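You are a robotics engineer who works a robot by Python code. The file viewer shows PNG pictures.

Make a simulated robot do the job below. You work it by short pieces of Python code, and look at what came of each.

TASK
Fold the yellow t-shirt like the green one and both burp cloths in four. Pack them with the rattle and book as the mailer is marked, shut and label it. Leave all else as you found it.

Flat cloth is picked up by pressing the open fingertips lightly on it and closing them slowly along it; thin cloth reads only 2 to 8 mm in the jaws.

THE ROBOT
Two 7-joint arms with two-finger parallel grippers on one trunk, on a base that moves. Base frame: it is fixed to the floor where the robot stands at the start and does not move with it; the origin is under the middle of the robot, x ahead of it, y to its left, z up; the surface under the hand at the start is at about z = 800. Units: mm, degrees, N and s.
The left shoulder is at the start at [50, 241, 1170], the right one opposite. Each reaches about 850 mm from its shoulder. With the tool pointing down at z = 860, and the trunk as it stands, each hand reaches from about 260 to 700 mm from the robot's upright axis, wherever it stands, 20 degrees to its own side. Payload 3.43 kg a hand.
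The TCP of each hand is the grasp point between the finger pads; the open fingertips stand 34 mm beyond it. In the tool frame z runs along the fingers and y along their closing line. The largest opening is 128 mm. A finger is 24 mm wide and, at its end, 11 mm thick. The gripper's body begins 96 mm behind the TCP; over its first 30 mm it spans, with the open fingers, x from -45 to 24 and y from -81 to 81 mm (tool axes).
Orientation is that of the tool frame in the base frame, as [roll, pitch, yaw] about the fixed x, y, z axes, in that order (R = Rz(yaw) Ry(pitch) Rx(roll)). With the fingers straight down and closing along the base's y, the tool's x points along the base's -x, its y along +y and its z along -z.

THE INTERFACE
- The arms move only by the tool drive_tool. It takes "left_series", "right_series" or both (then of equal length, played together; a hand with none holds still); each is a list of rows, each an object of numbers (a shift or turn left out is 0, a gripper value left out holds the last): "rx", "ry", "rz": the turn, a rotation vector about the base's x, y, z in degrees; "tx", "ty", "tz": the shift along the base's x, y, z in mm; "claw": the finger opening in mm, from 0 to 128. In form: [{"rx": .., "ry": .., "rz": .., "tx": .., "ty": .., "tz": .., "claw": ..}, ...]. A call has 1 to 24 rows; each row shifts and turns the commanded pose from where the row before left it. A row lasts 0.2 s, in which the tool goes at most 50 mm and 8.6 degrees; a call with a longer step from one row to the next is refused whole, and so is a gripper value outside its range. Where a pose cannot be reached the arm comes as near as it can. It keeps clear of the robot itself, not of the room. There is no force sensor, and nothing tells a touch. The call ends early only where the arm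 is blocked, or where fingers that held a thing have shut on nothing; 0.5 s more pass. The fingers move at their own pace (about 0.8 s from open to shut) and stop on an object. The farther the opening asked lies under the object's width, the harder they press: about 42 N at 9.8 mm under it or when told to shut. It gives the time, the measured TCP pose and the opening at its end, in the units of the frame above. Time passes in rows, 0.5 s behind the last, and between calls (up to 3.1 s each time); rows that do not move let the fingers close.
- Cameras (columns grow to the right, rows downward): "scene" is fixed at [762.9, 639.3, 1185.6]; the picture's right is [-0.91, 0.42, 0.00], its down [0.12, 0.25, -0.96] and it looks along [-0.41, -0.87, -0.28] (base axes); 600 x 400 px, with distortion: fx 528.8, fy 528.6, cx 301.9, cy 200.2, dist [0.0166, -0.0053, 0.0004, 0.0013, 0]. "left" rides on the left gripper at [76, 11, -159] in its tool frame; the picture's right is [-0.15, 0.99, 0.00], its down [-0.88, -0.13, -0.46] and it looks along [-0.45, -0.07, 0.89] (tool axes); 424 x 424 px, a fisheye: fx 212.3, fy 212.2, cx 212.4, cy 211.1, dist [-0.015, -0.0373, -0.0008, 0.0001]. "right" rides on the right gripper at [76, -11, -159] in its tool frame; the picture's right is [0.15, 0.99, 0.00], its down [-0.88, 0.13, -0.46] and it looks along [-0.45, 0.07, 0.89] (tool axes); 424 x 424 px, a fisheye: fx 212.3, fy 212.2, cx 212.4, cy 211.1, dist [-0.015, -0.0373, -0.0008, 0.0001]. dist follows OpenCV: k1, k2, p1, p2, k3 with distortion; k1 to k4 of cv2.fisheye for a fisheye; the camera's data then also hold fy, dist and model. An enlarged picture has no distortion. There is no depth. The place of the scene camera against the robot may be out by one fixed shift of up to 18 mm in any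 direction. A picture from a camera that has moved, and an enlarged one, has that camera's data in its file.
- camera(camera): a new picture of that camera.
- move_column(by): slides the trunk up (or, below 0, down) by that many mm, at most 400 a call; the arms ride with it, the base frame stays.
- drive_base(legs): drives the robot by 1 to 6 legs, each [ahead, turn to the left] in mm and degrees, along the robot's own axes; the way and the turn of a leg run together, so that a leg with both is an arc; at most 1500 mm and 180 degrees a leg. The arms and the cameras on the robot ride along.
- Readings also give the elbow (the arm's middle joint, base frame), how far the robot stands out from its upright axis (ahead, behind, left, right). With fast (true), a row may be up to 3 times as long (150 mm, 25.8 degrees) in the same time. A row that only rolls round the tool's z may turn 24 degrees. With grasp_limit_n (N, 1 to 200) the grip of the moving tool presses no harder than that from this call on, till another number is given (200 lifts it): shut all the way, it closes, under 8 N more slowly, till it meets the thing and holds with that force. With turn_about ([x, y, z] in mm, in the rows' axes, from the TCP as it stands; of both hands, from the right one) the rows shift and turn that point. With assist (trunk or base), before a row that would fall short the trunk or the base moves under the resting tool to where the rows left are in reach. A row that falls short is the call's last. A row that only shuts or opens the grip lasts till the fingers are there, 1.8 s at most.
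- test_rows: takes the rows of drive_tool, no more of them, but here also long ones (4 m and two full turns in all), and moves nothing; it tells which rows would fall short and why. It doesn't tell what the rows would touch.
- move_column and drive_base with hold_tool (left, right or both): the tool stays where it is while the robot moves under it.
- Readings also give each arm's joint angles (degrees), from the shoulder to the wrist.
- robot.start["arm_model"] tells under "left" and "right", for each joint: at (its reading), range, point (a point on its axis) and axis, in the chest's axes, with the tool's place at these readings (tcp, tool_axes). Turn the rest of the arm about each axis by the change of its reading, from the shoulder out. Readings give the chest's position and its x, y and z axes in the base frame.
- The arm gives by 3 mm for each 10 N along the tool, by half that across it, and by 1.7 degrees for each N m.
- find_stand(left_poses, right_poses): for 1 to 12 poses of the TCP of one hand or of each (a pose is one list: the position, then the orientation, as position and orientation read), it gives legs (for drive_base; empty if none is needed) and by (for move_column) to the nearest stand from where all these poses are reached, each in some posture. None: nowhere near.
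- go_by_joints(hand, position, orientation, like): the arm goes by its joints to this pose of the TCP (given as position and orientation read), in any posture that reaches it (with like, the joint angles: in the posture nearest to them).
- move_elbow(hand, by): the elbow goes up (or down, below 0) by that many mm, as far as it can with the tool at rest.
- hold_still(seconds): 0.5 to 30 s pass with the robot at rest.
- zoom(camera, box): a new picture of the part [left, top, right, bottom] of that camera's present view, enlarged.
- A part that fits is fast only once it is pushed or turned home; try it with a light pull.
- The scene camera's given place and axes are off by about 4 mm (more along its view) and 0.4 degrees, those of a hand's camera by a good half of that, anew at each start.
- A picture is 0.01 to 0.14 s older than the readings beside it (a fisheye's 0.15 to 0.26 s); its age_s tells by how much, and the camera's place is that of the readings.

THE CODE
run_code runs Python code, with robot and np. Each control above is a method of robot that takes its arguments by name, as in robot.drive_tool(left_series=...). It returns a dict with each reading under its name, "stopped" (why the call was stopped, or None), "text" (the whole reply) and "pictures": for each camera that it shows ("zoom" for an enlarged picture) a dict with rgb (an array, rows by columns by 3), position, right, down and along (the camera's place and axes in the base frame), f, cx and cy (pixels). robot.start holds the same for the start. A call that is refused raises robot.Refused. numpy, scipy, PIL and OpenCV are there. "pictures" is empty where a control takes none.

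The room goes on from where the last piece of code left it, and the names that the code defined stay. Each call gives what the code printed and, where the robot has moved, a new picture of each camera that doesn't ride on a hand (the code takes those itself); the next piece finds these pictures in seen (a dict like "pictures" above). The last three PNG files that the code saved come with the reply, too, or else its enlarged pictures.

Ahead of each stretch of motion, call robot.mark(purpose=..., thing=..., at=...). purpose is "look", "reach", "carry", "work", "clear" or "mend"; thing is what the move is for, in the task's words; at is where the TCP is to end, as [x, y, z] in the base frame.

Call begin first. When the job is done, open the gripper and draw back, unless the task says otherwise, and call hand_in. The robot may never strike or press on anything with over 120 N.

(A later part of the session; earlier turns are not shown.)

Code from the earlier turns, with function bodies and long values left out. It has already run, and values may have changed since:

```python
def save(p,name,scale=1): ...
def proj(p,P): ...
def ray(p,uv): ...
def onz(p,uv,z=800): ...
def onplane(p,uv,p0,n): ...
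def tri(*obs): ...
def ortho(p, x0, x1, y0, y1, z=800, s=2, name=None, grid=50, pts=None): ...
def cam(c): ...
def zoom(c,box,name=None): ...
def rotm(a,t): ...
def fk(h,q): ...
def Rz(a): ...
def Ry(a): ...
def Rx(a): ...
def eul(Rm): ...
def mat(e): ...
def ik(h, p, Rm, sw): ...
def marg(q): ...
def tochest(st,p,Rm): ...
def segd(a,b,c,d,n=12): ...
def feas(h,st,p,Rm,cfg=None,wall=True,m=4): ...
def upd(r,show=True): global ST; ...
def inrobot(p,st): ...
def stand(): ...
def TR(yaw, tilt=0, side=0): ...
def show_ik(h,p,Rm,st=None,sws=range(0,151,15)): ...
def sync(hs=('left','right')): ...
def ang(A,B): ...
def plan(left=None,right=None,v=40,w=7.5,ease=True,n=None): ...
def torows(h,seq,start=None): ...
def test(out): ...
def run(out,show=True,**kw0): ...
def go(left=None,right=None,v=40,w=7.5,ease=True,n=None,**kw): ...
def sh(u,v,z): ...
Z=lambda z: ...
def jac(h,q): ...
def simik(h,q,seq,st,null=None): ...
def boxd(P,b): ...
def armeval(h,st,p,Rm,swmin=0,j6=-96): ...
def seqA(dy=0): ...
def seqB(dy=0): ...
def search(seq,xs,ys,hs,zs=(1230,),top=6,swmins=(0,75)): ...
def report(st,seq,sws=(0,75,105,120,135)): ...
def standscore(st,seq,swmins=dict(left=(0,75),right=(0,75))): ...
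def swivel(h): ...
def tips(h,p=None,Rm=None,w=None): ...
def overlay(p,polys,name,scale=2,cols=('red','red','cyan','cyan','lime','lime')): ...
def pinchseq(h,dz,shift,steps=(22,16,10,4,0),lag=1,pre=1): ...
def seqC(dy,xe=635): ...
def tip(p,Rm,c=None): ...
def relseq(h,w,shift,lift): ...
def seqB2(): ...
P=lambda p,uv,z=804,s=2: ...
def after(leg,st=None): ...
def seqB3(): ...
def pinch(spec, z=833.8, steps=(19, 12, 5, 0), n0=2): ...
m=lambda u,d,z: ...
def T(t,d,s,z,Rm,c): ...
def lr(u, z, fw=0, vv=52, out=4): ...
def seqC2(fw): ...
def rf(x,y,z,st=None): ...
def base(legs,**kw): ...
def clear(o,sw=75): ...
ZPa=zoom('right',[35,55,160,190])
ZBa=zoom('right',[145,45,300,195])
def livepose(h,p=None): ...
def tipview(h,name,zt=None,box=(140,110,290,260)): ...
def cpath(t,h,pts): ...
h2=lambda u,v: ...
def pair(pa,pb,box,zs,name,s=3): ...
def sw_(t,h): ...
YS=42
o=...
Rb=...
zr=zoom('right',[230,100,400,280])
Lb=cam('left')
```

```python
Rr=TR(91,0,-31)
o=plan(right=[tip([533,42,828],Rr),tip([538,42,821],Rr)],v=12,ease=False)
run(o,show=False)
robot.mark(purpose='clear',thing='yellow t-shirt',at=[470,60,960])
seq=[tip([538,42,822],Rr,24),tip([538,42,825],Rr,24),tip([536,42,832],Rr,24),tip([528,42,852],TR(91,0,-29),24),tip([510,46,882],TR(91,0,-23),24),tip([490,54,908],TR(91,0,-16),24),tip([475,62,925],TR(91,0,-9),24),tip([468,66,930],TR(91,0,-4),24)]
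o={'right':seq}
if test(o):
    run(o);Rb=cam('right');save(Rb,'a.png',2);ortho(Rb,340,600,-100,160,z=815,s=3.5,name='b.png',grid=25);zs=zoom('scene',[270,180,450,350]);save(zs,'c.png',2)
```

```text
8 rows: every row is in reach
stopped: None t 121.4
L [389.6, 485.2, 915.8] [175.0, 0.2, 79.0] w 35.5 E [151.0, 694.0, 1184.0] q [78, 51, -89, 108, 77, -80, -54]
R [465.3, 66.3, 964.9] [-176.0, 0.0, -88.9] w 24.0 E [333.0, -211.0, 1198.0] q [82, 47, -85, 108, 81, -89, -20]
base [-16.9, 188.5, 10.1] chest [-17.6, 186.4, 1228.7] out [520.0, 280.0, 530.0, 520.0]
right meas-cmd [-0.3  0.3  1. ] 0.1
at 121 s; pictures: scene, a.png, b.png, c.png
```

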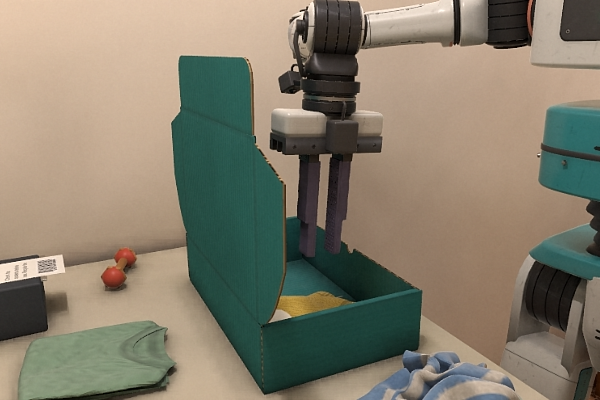

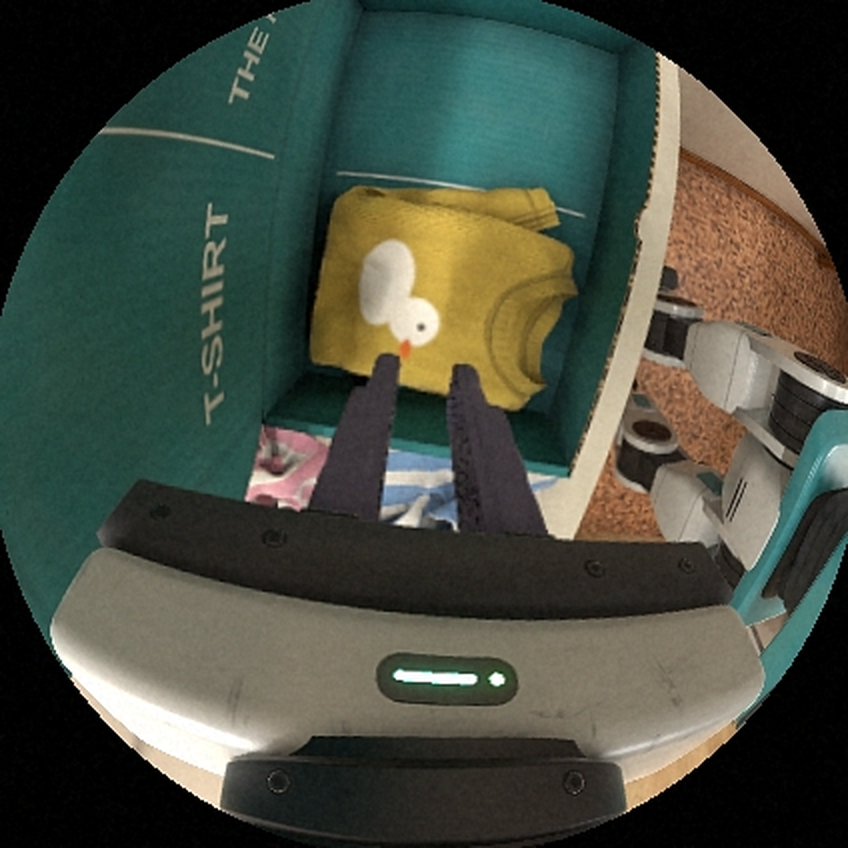

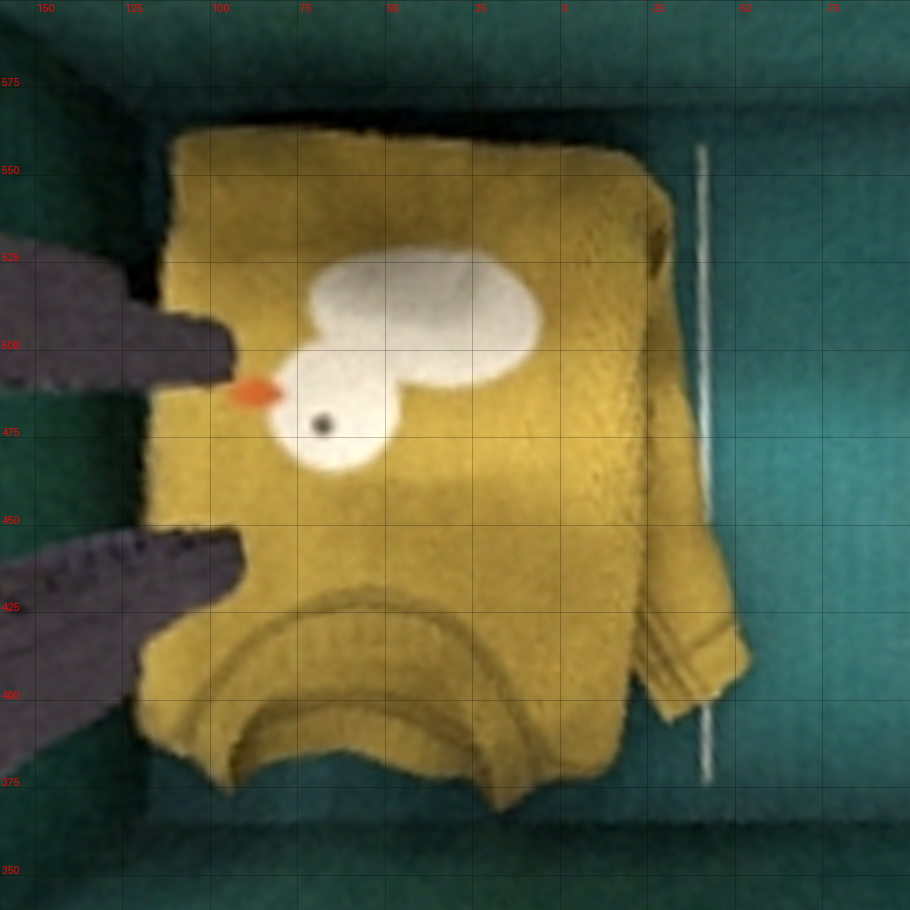

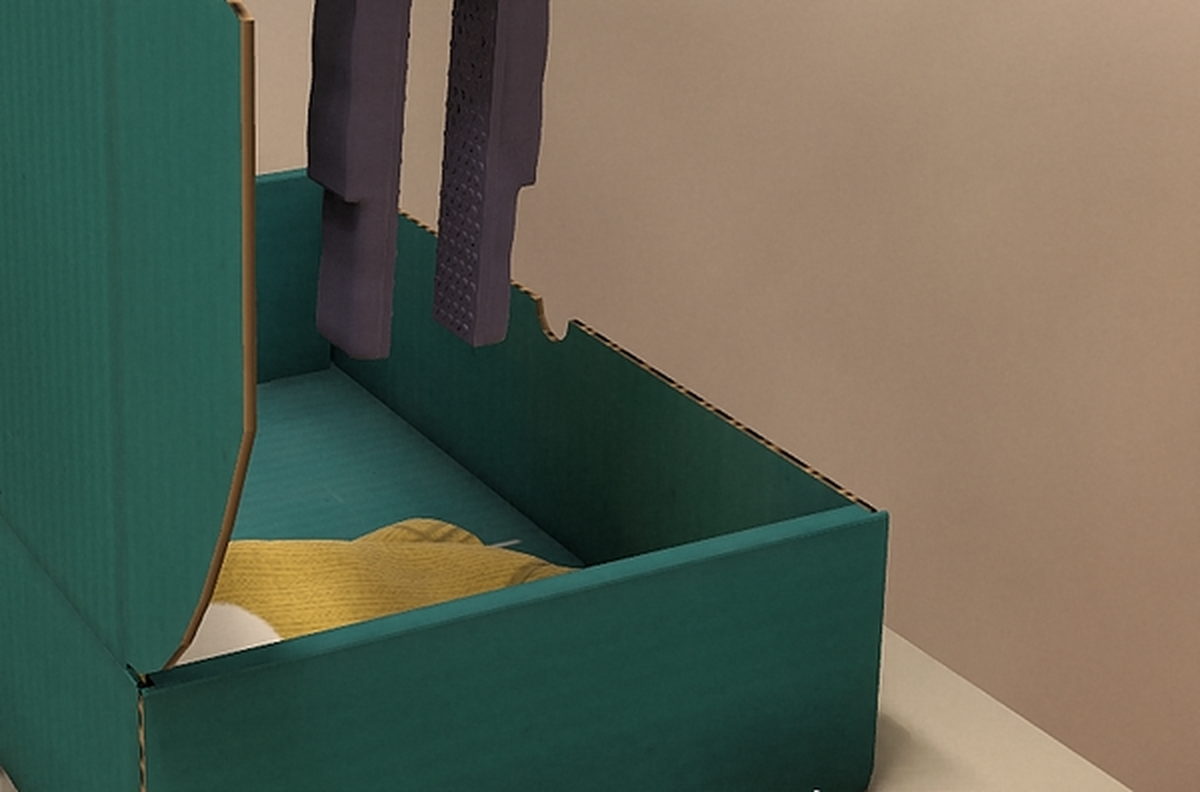

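```python
robot.mark(purpose='work',thing='yellow t-shirt',at=[415,-36,841])
Rr=TR(91)
o=plan(right=[tip([430,-50,880],Rr,22),tip([417,-76,830],Rr,22),tip([417,-76,807],Rr,22),tip([417,-34,807],Rr,22),tip([417,-40,815],Rr,22),tip([420,-40,880],Rr,22)],v=[45,40,25,16,14,35])
clear(o,0)
if test(o):
    run(o);Rb=cam('right');save(Rb,'a.png',2);ortho(Rb,340,600,-100,160,z=815,s=3.5,name='b.png',grid=25);zs=zoom('scene',[270,180,450,350]);save(zs,'c.png',2)
```

```text
right [79, 80, 60, 52, 55, 58, 62, 71, 74, 70, 60, 54] rwall
12 rows: every row is in reach
stopped: None t 124.5
L [389.6, 485.2, 915.7] [175.0, 0.2, 79.0] w 35.5 E [151.0, 694.0, 1184.0] q [78, 51, -89, 108, 77, -80, -54]
R [419.5, -40.1, 914.2] [-179.9, 0.2, -89.0] w 20.2 E [257.0, -291.0, 1192.0] q [75, 67, -87, 117, 80, -82, -30]
base [-16.9, 188.5, 10.1] chest [-17.5, 186.3, 1228.5] out [510.0, 280.0, 530.0, 580.0]
right meas-cmd [-0.5 -0.1  0.2] 0.2
at 125 s; pictures: scene, a.png, b.png, c.png
```

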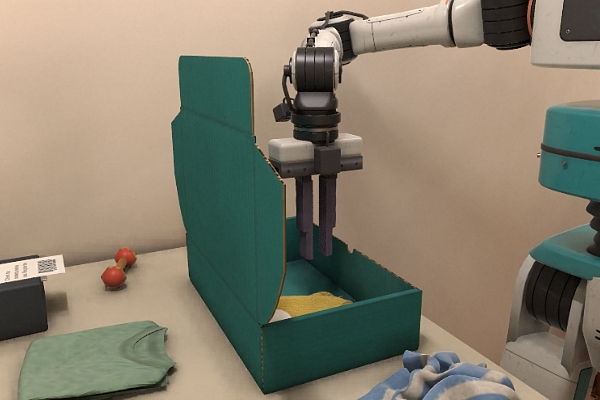

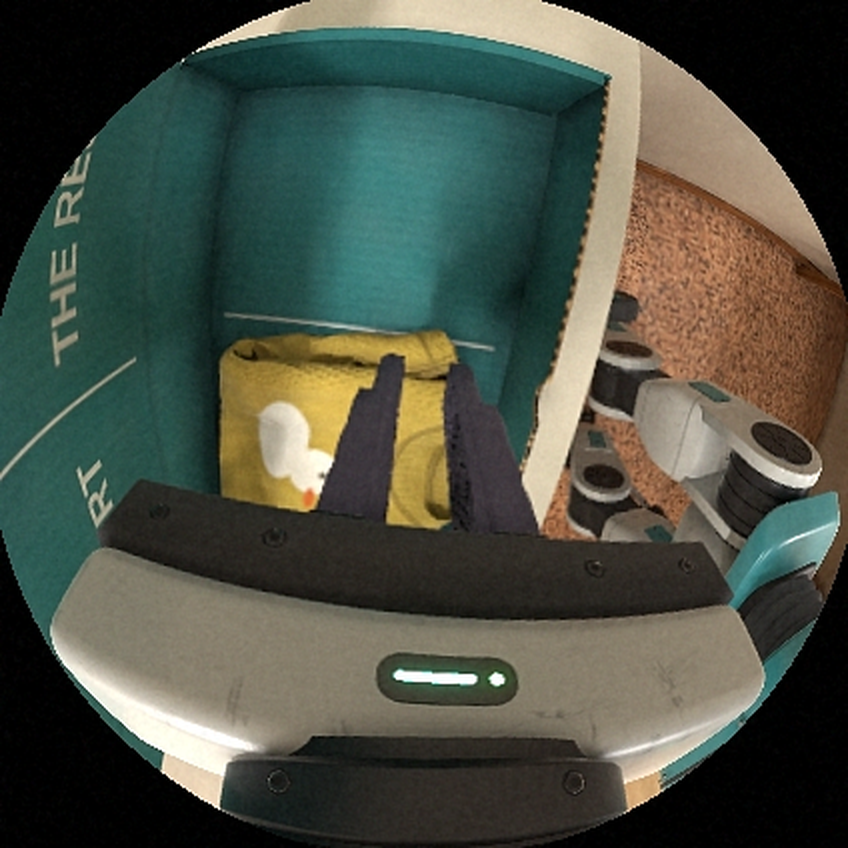

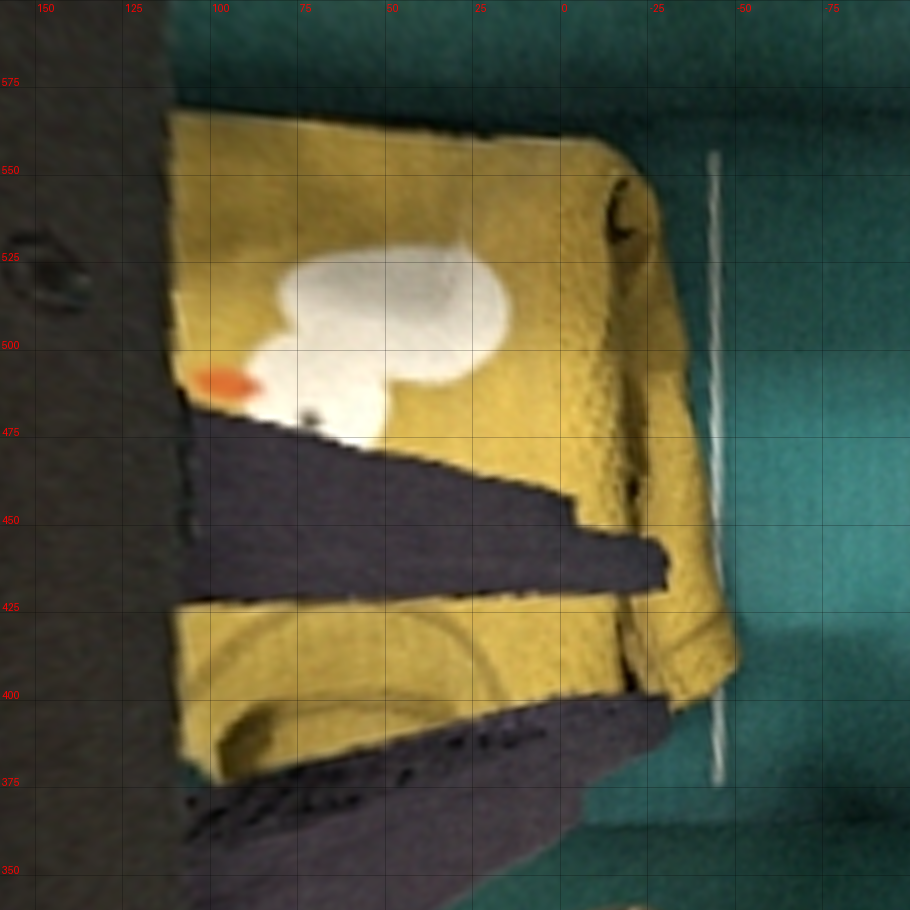

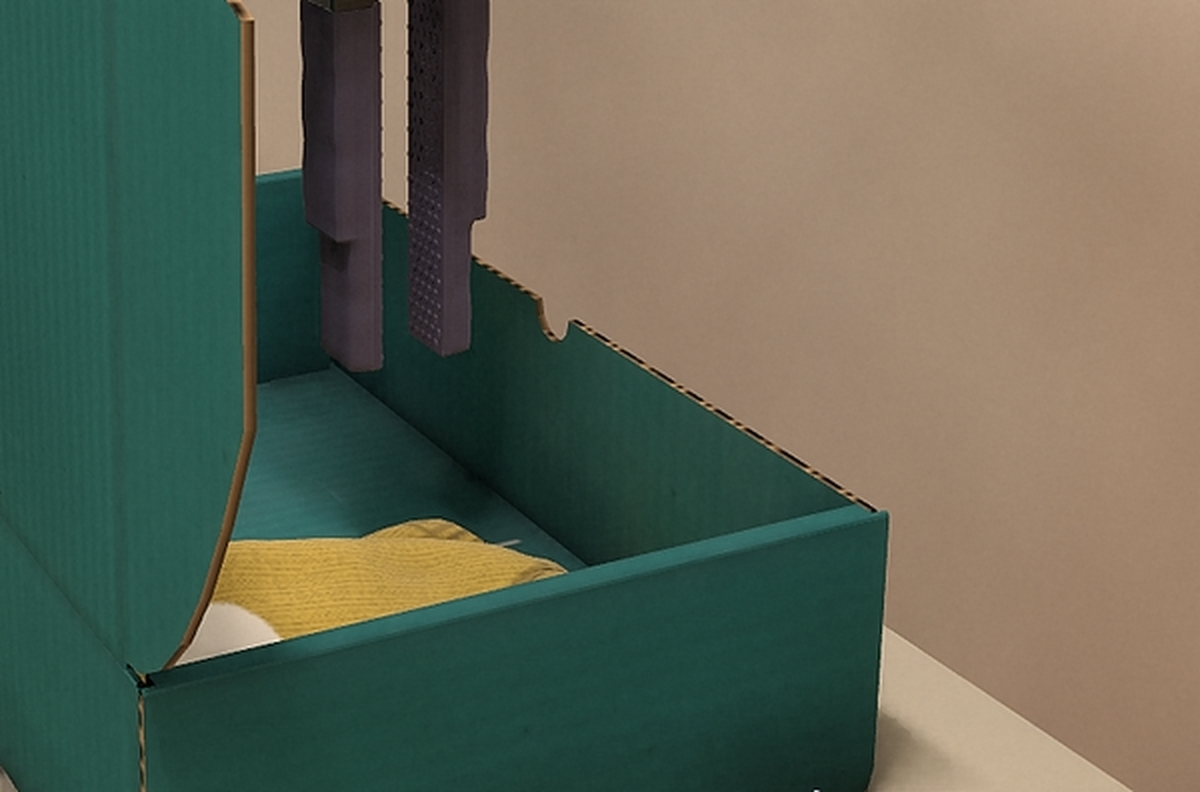

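```python
robot.mark(purpose='mend',thing='yellow t-shirt',at=[389,-20,842])
o=plan(right=[tip([400,-10,875],TR(30),26),tip([390,2,832],TR(0),26)],w=8.4)
clear(o,0)
if test(o):
    run(o);zr=tipview('right','a.png',808,box=(120,90,320,290));Rb=cam('right');ortho(Rb,340,600,-100,160,z=812,s=3.5,name='b.png',grid=25)
```

```text
right [54, 56, 57, 59, 60, 61, 63, 69, 70, 72, 75, 81] rwall
12 rows: every row is in reach
stopped: None t 127.5
L [389.6, 485.2, 915.7] [175.0, 0.2, 79.0] w 35.5 E [151.0, 694.0, 1184.0] q [78, 51, -89, 108, 77, -80, -54]
R [390.4, 1.6, 866.3] [-179.9, -0.1, 179.9] w 26.2 E [275.0, -269.0, 1161.0] q [67, 60, -88, 119, 71, -80, 71]
base [-16.9, 188.5, 10.1] chest [-17.5, 186.3, 1228.1] out [510.0, 280.0, 530.0, 560.0]
right meas-cmd [ 0.4 -0.4  0.3] 0.2
at 127 s; pictures: scene, a.png, b.png
```

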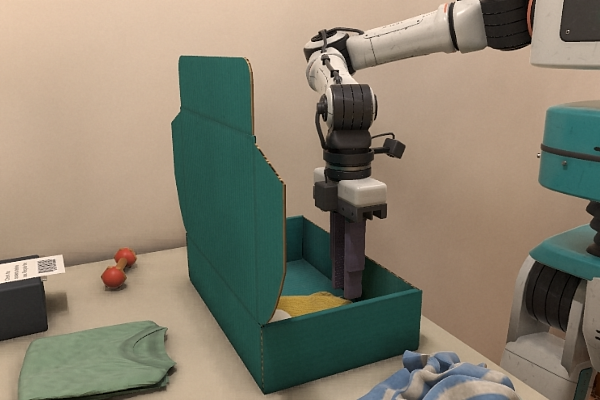

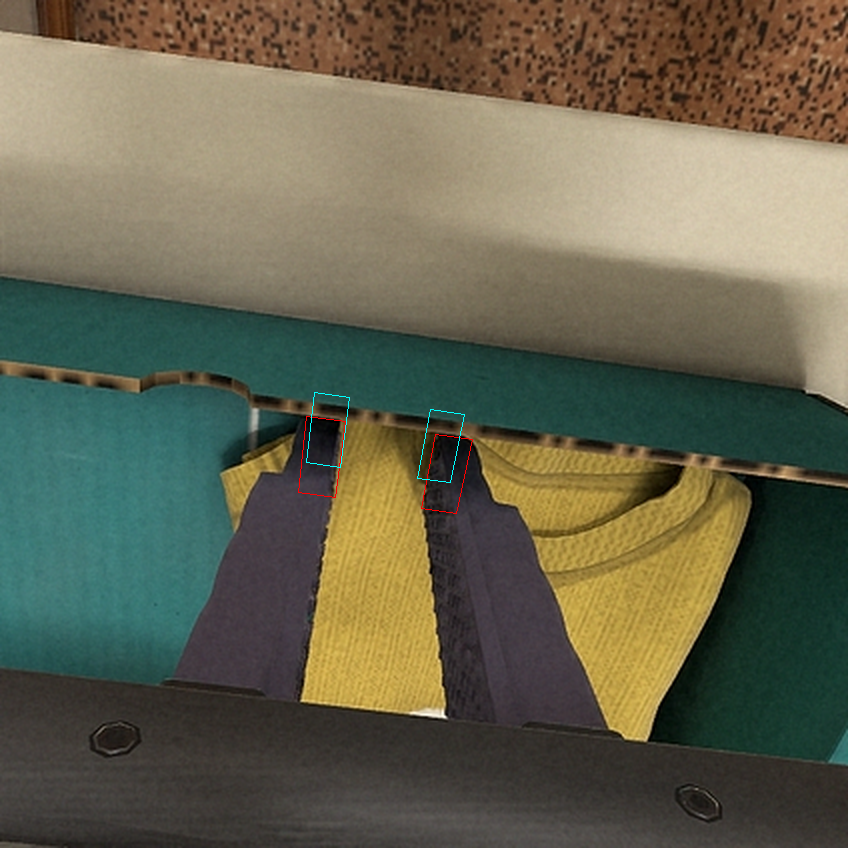

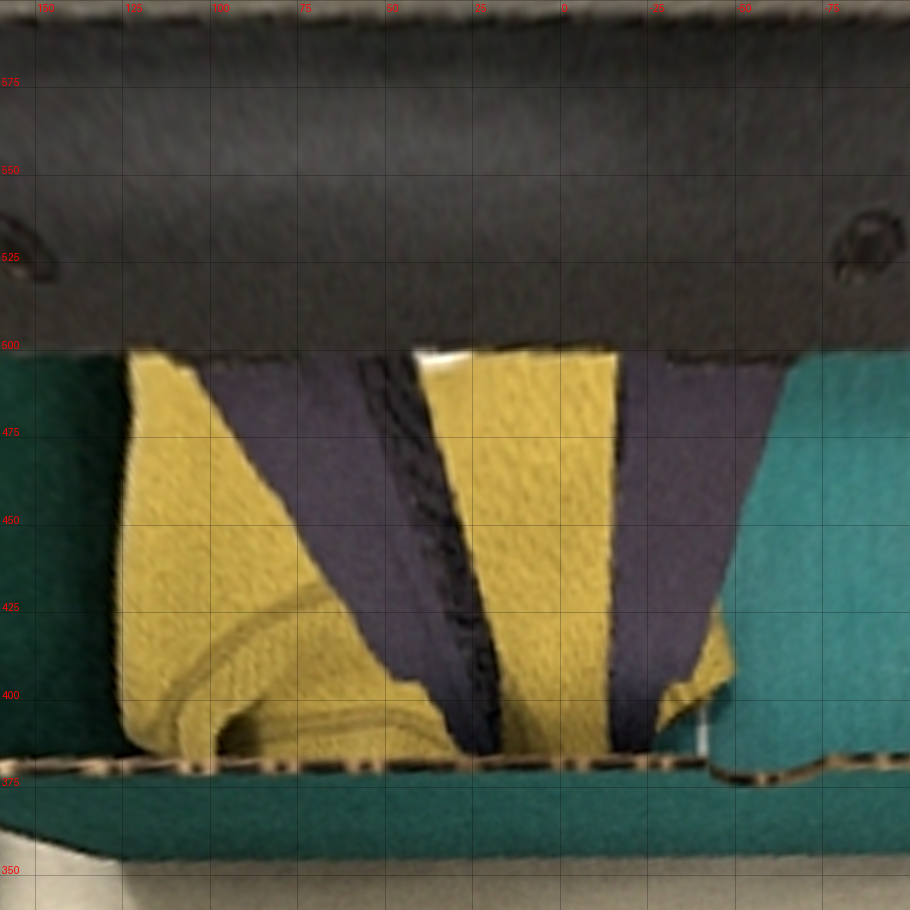

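```python
r=pinch({'right':([-1,3,0],[0,0,0])},z=838.8,n0=3)
zr=tipview('right','a.png',None,box=(120,90,320,290))
```

```text
stopped: None t 135.0
L [389.4, 485.3, 915.8] [175.0, 0.2, 79.0] w 35.5 E [151.0, 694.0, 1184.0] q [78, 51, -89, 108, 77, -80, -54]
R [389.3, 4.4, 841.1] [179.9, 0.4, 179.9] w 5.8 E [276.0, -265.0, 1150.0] q [64, 59, -89, 117, 67, -77, 71]
base [-16.9, 188.5, 10.1] chest [-17.9, 186.4, 1228.1] out [510.0, 280.0, 530.0, 560.0]
right meas-cmd [ 0.3 -0.6  2.3] 0.4
at 135 s; pictures: scene, a.png
```

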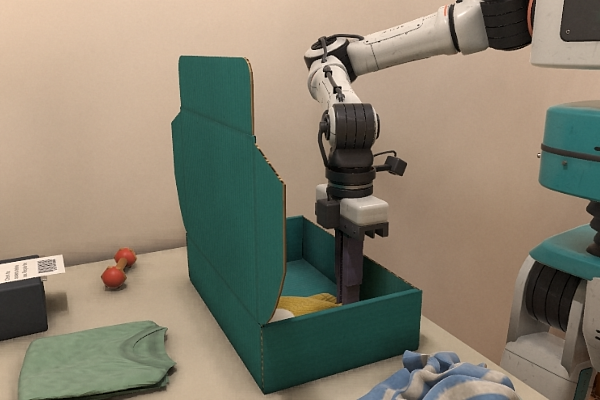

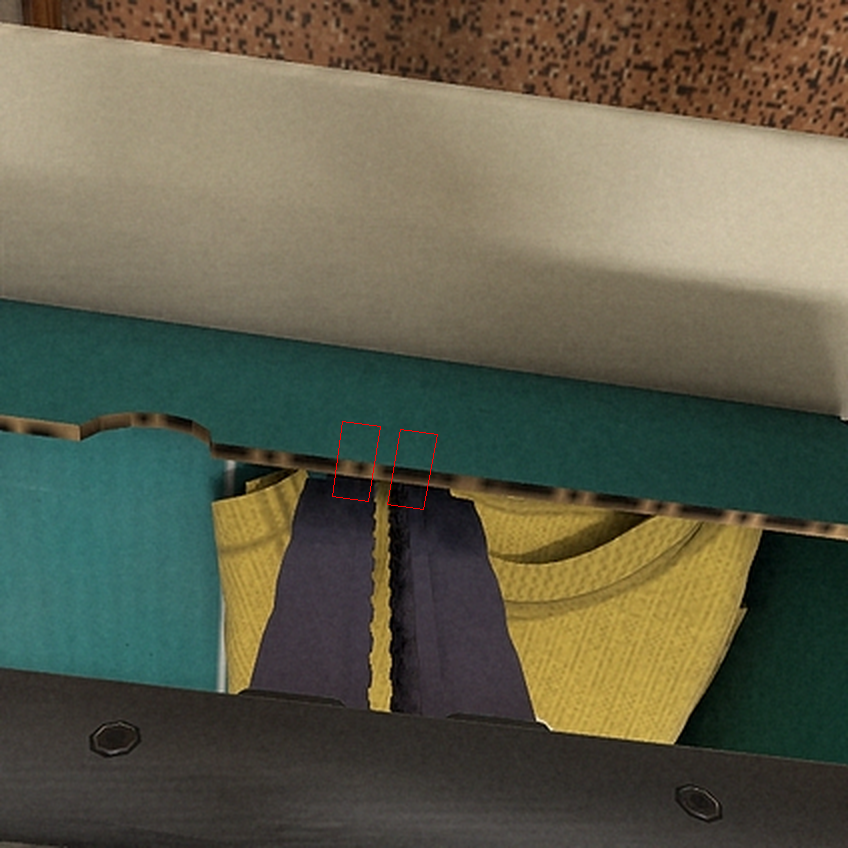

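```python
print(onz(zr,h2(746,608),812).round(),onz(zr,h2(757,535),812).round(),onz(zr,h2(213,502),810).round())
z2=zoom('right',[250,190,330,270]);save(z2,'a.png',2)
Rb=cam('right');ortho(Rb,340,600,-100,160,z=812,s=3.5,name='b.png',grid=25)
```

```text
[419. 125. 812.] [393. 119. 812.] [407. -44. 810.]
at 135 s; pictures: a.png, b.png
```

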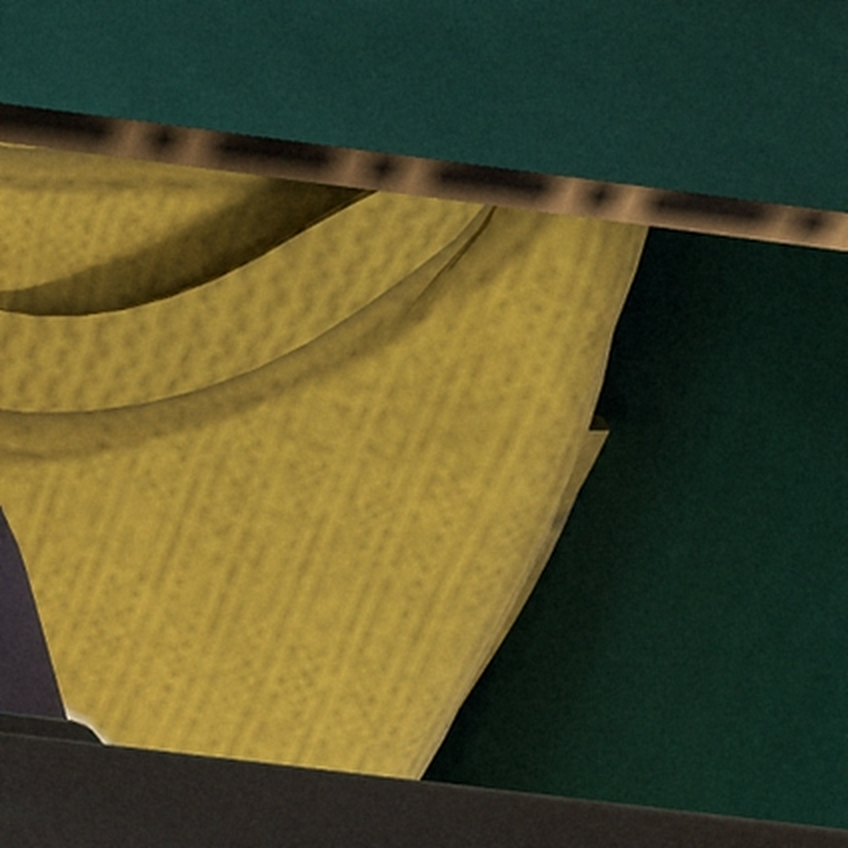

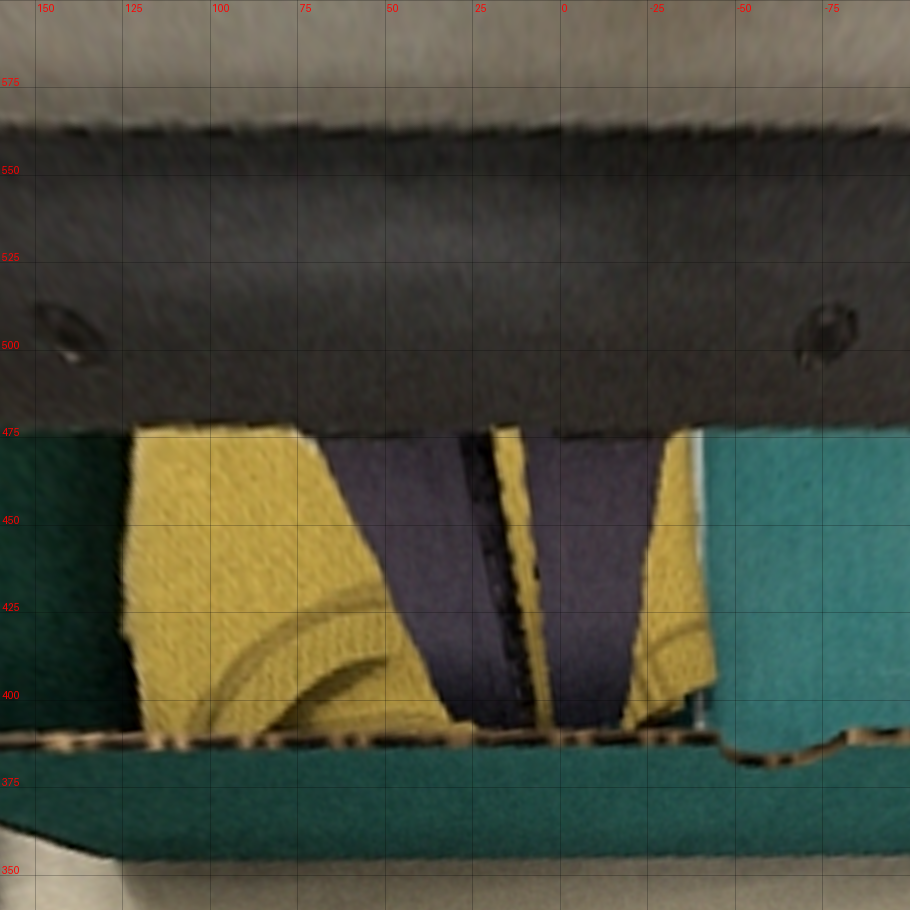

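```python
Rr=TR(0)
seq=[tip([389,3,814],Rr,0),tip([389,-3,820],Rr,0),tip([389,-8,816],Rr,0),tip([389,-8,813],Rr,26),tip([389,-8,814],Rr,26),tip([389,-8,818],Rr,26),tip([390,-6,840],Rr,26),tip([394,2,875],Rr,26),tip([402,15,905],Rr,26),tip([412,35,925],Rr,26),tip([420,55,930],Rr,26)]
o={'right':seq}
if test(o):
    run(o);Rb=cam('right');save(Rb,'a.png',2);ortho(Rb,340,600,-100,160,z=815,s=3.5,name='b.png',grid=25)
```

```text
11 rows: every row is in reach
stopped: None t 137.7
L [389.6, 485.0, 915.9] [175.0, 0.2, 79.0] w 35.5 E [151.0, 694.0, 1184.0] q [78, 51, -89, 108, 77, -80, -54]
R [419.9, 54.9, 964.7] [-180.0, 0.3, 179.9] w 25.6 E [319.0, -228.0, 1188.0] q [78, 50, -81, 116, 83, -93, 74]
base [-16.9, 188.5, 10.1] chest [-17.6, 186.2, 1228.1] out [510.0, 280.0, 530.0, 530.0]
right meas-cmd [-0.1 -0.1  0.7] 0.3
at 138 s; pictures: scene, a.png, b.png
```

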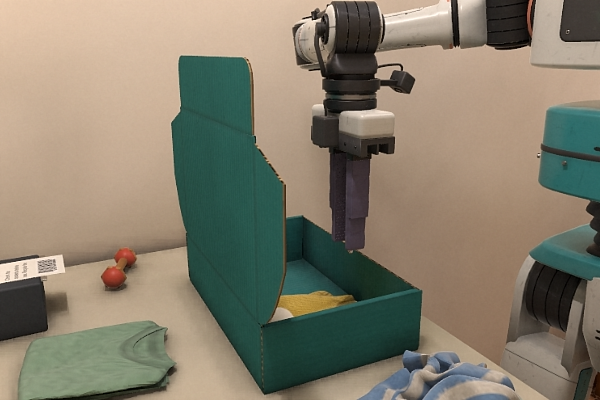

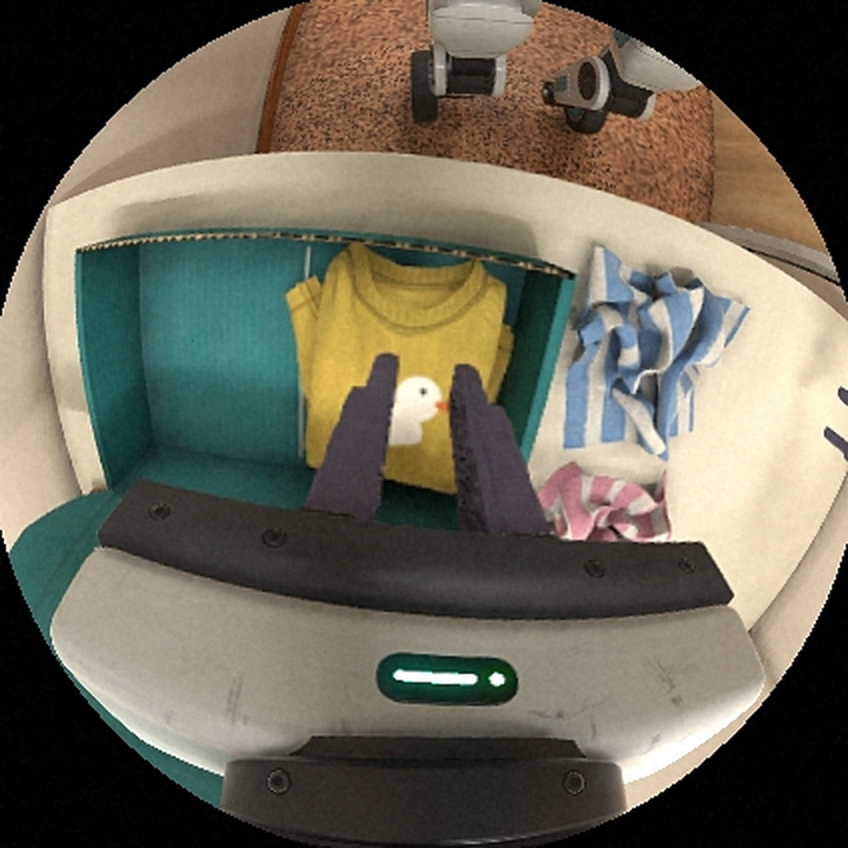

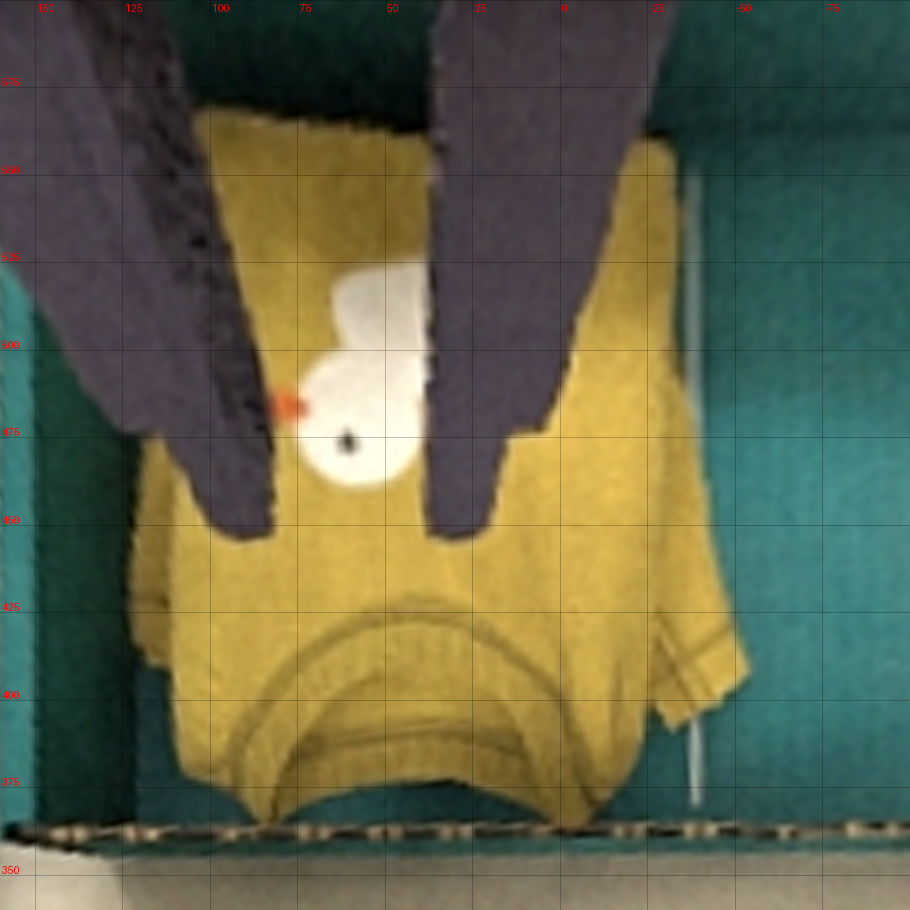

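```python
zb=zoom('right',[270,110,390,240]);save(zb,'a.png',2)
for nm,uv in dict(C=(95,292),Cfar=(165,510),Cside=(270,243),D=(237,750),Dfar=(200,660),Dside=(400,695),A=(610,798)).items(): print(nm,P(ZBa,uv,801.2))
ortho(ZBa,310,550,140,380,z=801,s=3.5,name='b.png',grid=20)
ortho(ZPa,500,740,140,380,z=805,s=3.5,name='c.png',grid=20)
```

```text
C [517.5 195.8 801.2]
Cfar [500.7 253.8 801.2]
Cside [464.6 182.2 801.2]
D [479.1 335.  801.2]
Dfar [491.5 302.1 801.2]
Dside [418.  311.8 801.2]
A [332.7 348.5 801.2]
at 138 s; pictures: a.png, b.png, c.png
```

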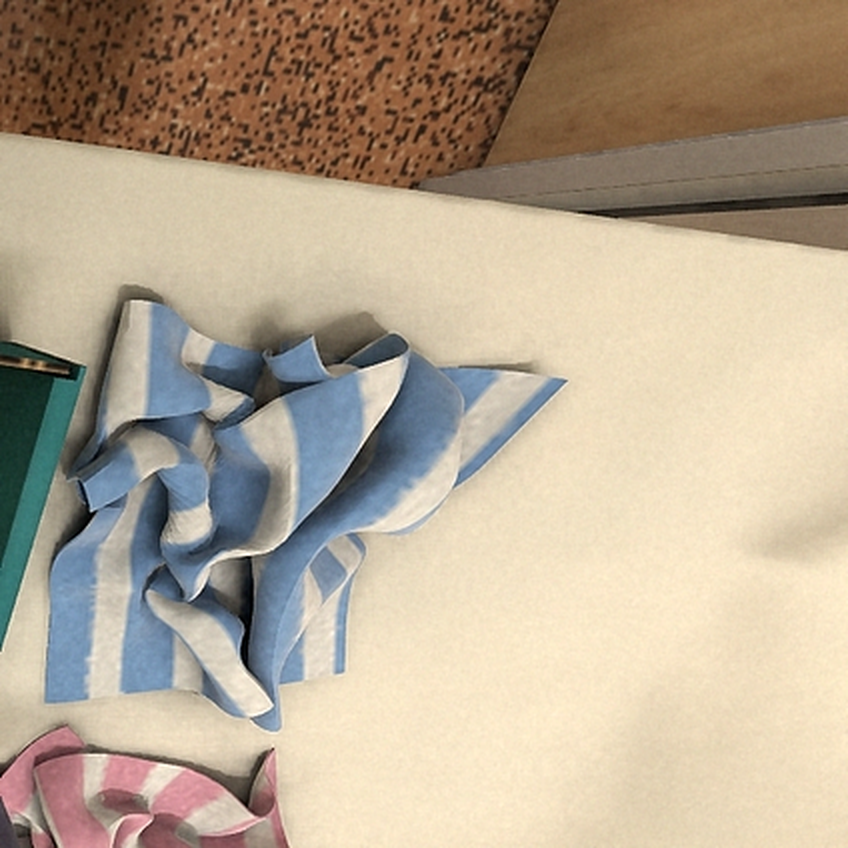

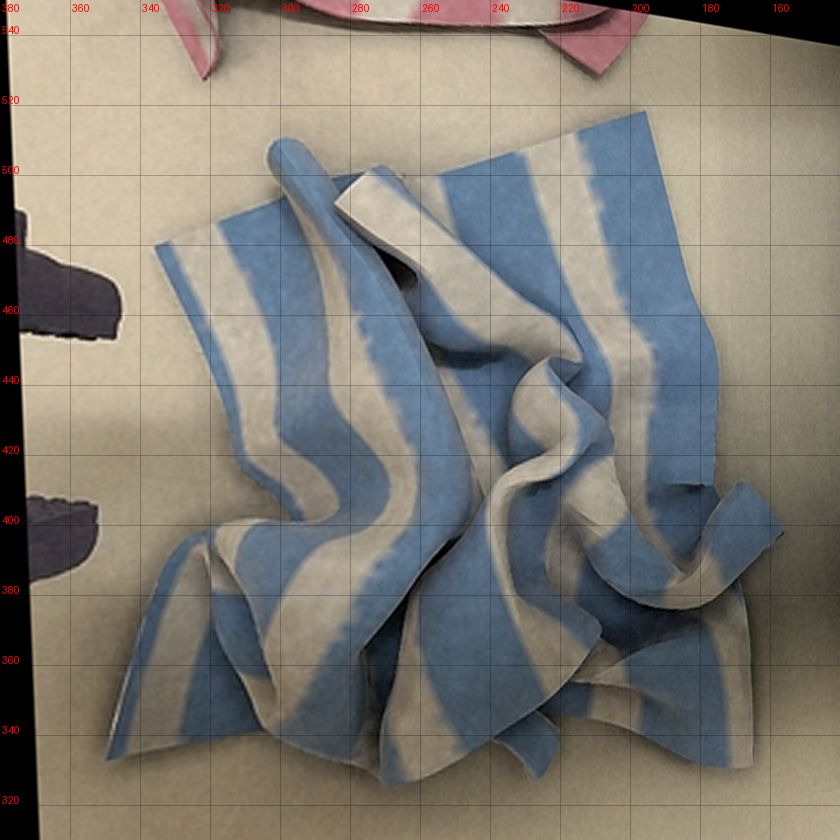

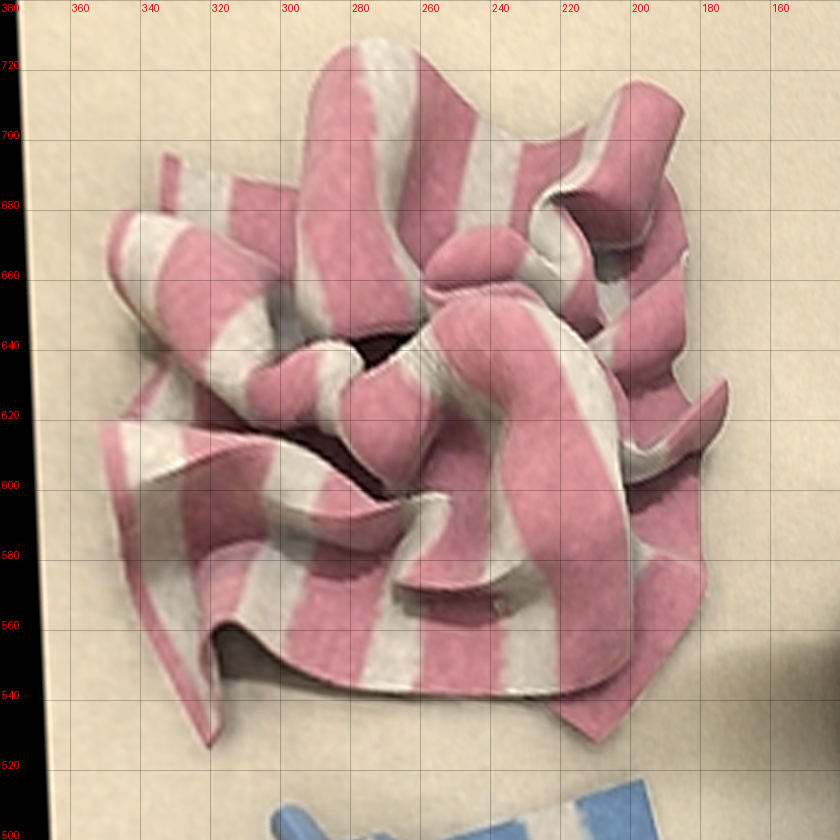

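```python
Sn=seen['scene']
print('flap top corner',tri((Sn,(286,181)),(ZPa,h2(165,313))))
print('flap low corner',tri((Sn,(286,259)),(ZPa,h2(315,323))))
print('hinge',tri((Sn,(263,324)),(ZPa,h2(458,232))))
p,Rm=livepose('right')
box=[[p+Rm@np.array([x,y,z]) for x,y in((-24,-81),(24,-81),(24,81),(-24,81))] for z in(-96,-126)]
zs=zoom('scene',[290,60,440,260]);overlay(zs,box+tips('right',p,Rm),'a.png')
```

```text
flap top corner (array([ 551.2,  197.8, 1035.6]), array([34., 34.]))
flap low corner (array([562. , 185.6, 972. ]), array([10.4, 10.4]))
hinge (array([576. , 132. , 883.9]), array([0.6, 0.6]))
at 138 s; pictures: a.png
```

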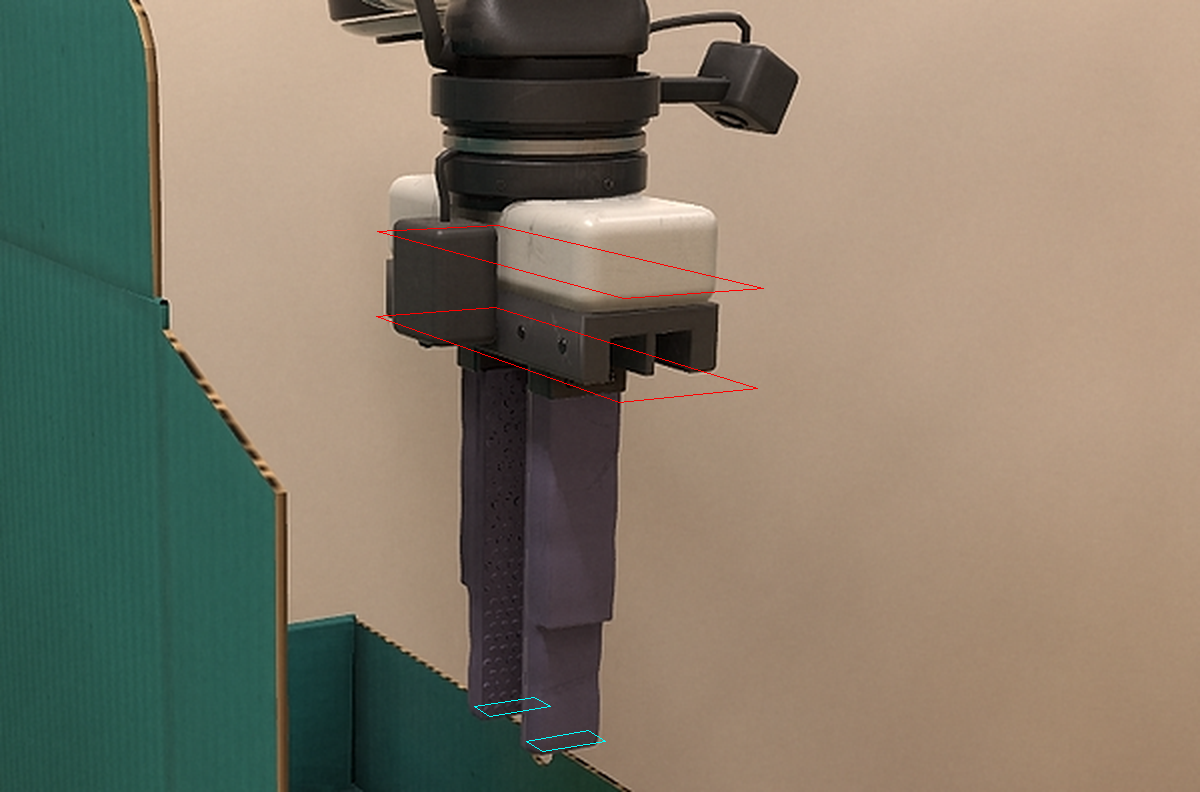

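```python
RLb=TR(-69,3);RRb=TR(105,3)
cL=np.array([467,313.5,0]);cR=np.array([495,206.5,0])
robot.mark(purpose='reach',thing='blue burp cloth',at=[495,206,835])
o=plan(left=[tip([440,400,880],TR(-85,3),26),tip(cL+[0,12,862],TR(-72,3),26),tip(cL+Z(825),RLb,26)],
       right=[tip([460,140,920],TR(62,2),26),tip(cR+[-3,-4,870],TR(95,3),26),tip(cR+Z(825),RRb,26)],w=8.4)
clear(o,78)
if test(o):
    run(o);zl=tipview('left','a.png',801.2);zr=tipview('right','b.png',801.2)
```

```text
left [53, 59, 67, 75, 83, 93, 104, 117, 131, 150, 137, 120, 106, 100] frame
right [103, 100, 97, 92, 87, 82, 76, 69, 61, 51, 45, 41, 33, 24] flap
14 rows: every row is in reach
stopped: None t 141.0
L [466.3, 314.9, 858.5] [180.0, 3.1, 110.9] w 27.5 E [263.0, 548.0, 1139.0] q [73, 16, -89, 77, 76, -80, -17]
R [495.6, 205.6, 859.3] [179.7, 3.0, -75.1] w 25.6 E [372.0, -73.0, 1146.1] q [74, 19, -90, 76, 79, -79, -37]
base [-16.9, 188.5, 10.1] chest [-17.5, 186.5, 1228.9] out [580.0, 280.0, 370.0, 380.0]
left meas-cmd [-0.1 -0.3 -0.5] 0.1
right meas-cmd [0.1 0.8 0.3] 0.3
at 141 s; pictures: scene, a.png, b.png
```

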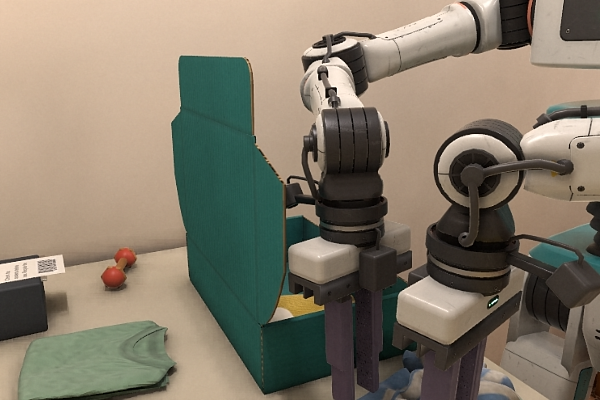

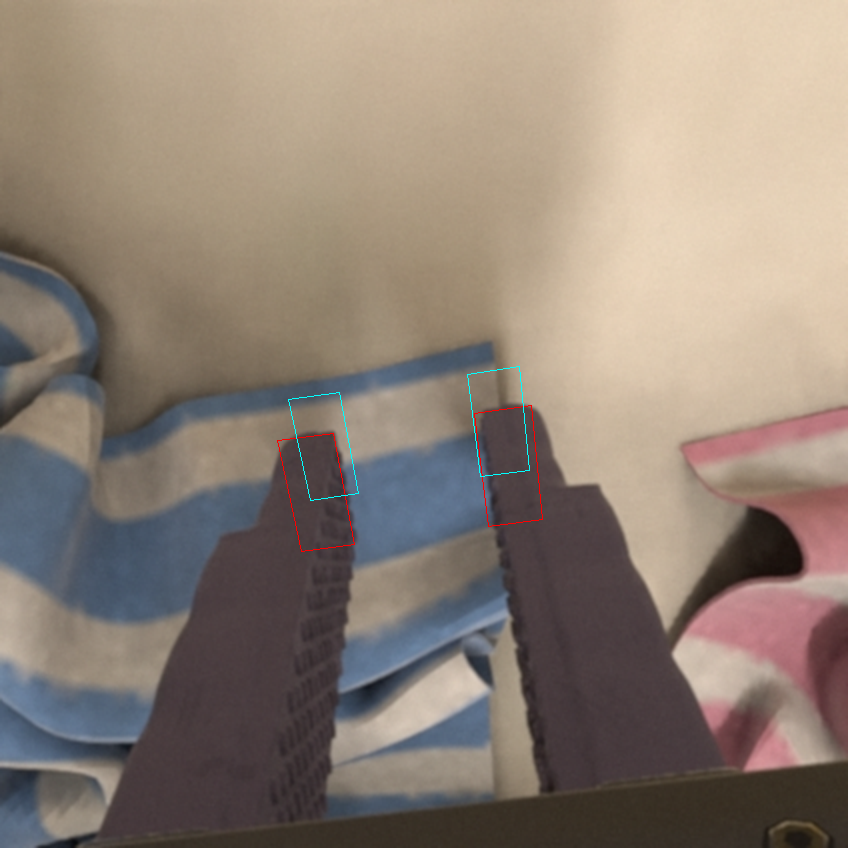

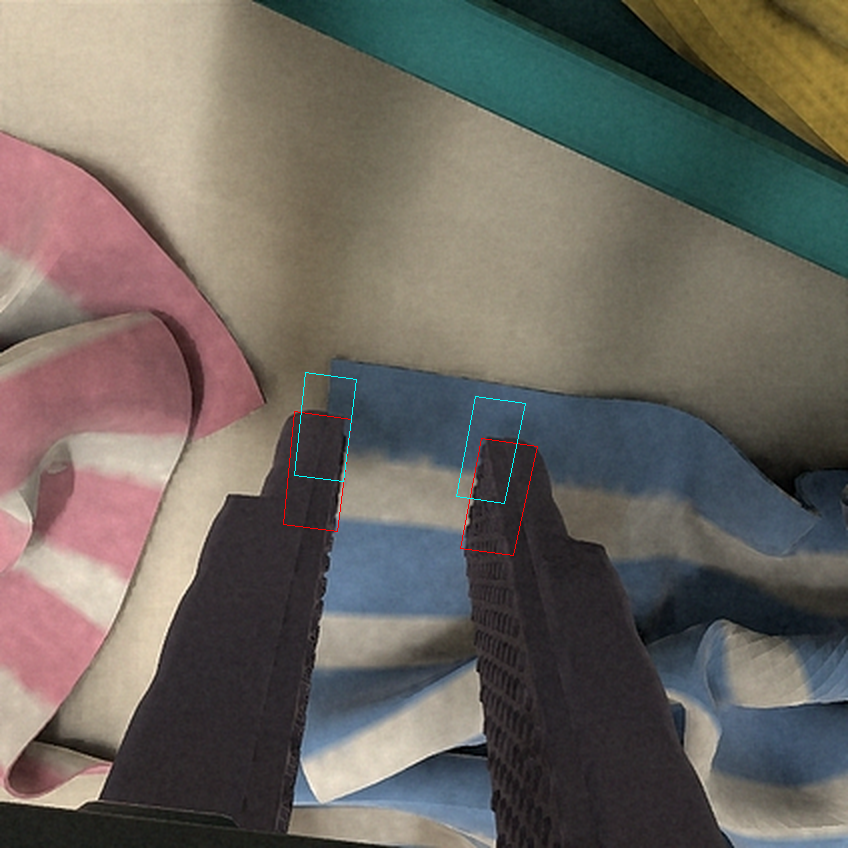

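```python
aL=Rz(21)[:,0];aR=Rz(15)[:,0]
robot.mark(purpose='work',thing='blue burp cloth',at=[440,215,1120])
r=pinch({'left':(-1*aL-2*Rz(21)[:,1],-6*aL),'right':(-1*aR+2*Rz(15)[:,1],-6*aR)},z=833.2,n0=3)
zl=tipview('left','a.png');zr=tipview('right','b.png')
```

```text
stopped: None t 143.7
L [461.8, 310.3, 835.9] [179.7, 3.0, 110.9] w 0.0 E [261.0, 543.0, 1127.0] q [70, 15, -90, 76, 73, -78, -17]
R [489.5, 205.8, 836.2] [-179.8, 3.1, -74.8] w 0.0 E [368.0, -73.0, 1134.0] q [72, 19, -91, 76, 76, -76, -37]
base [-16.9, 188.5, 10.1] chest [-18.1, 186.3, 1228.9] out [570.0, 280.0, 360.0, 380.0]
left meas-cmd [ 1.3 -0.5  2.7] 0.3
right meas-cmd [1.3 0.9 3. ] 0.3
at 144 s; pictures: scene, a.png, b.png
```

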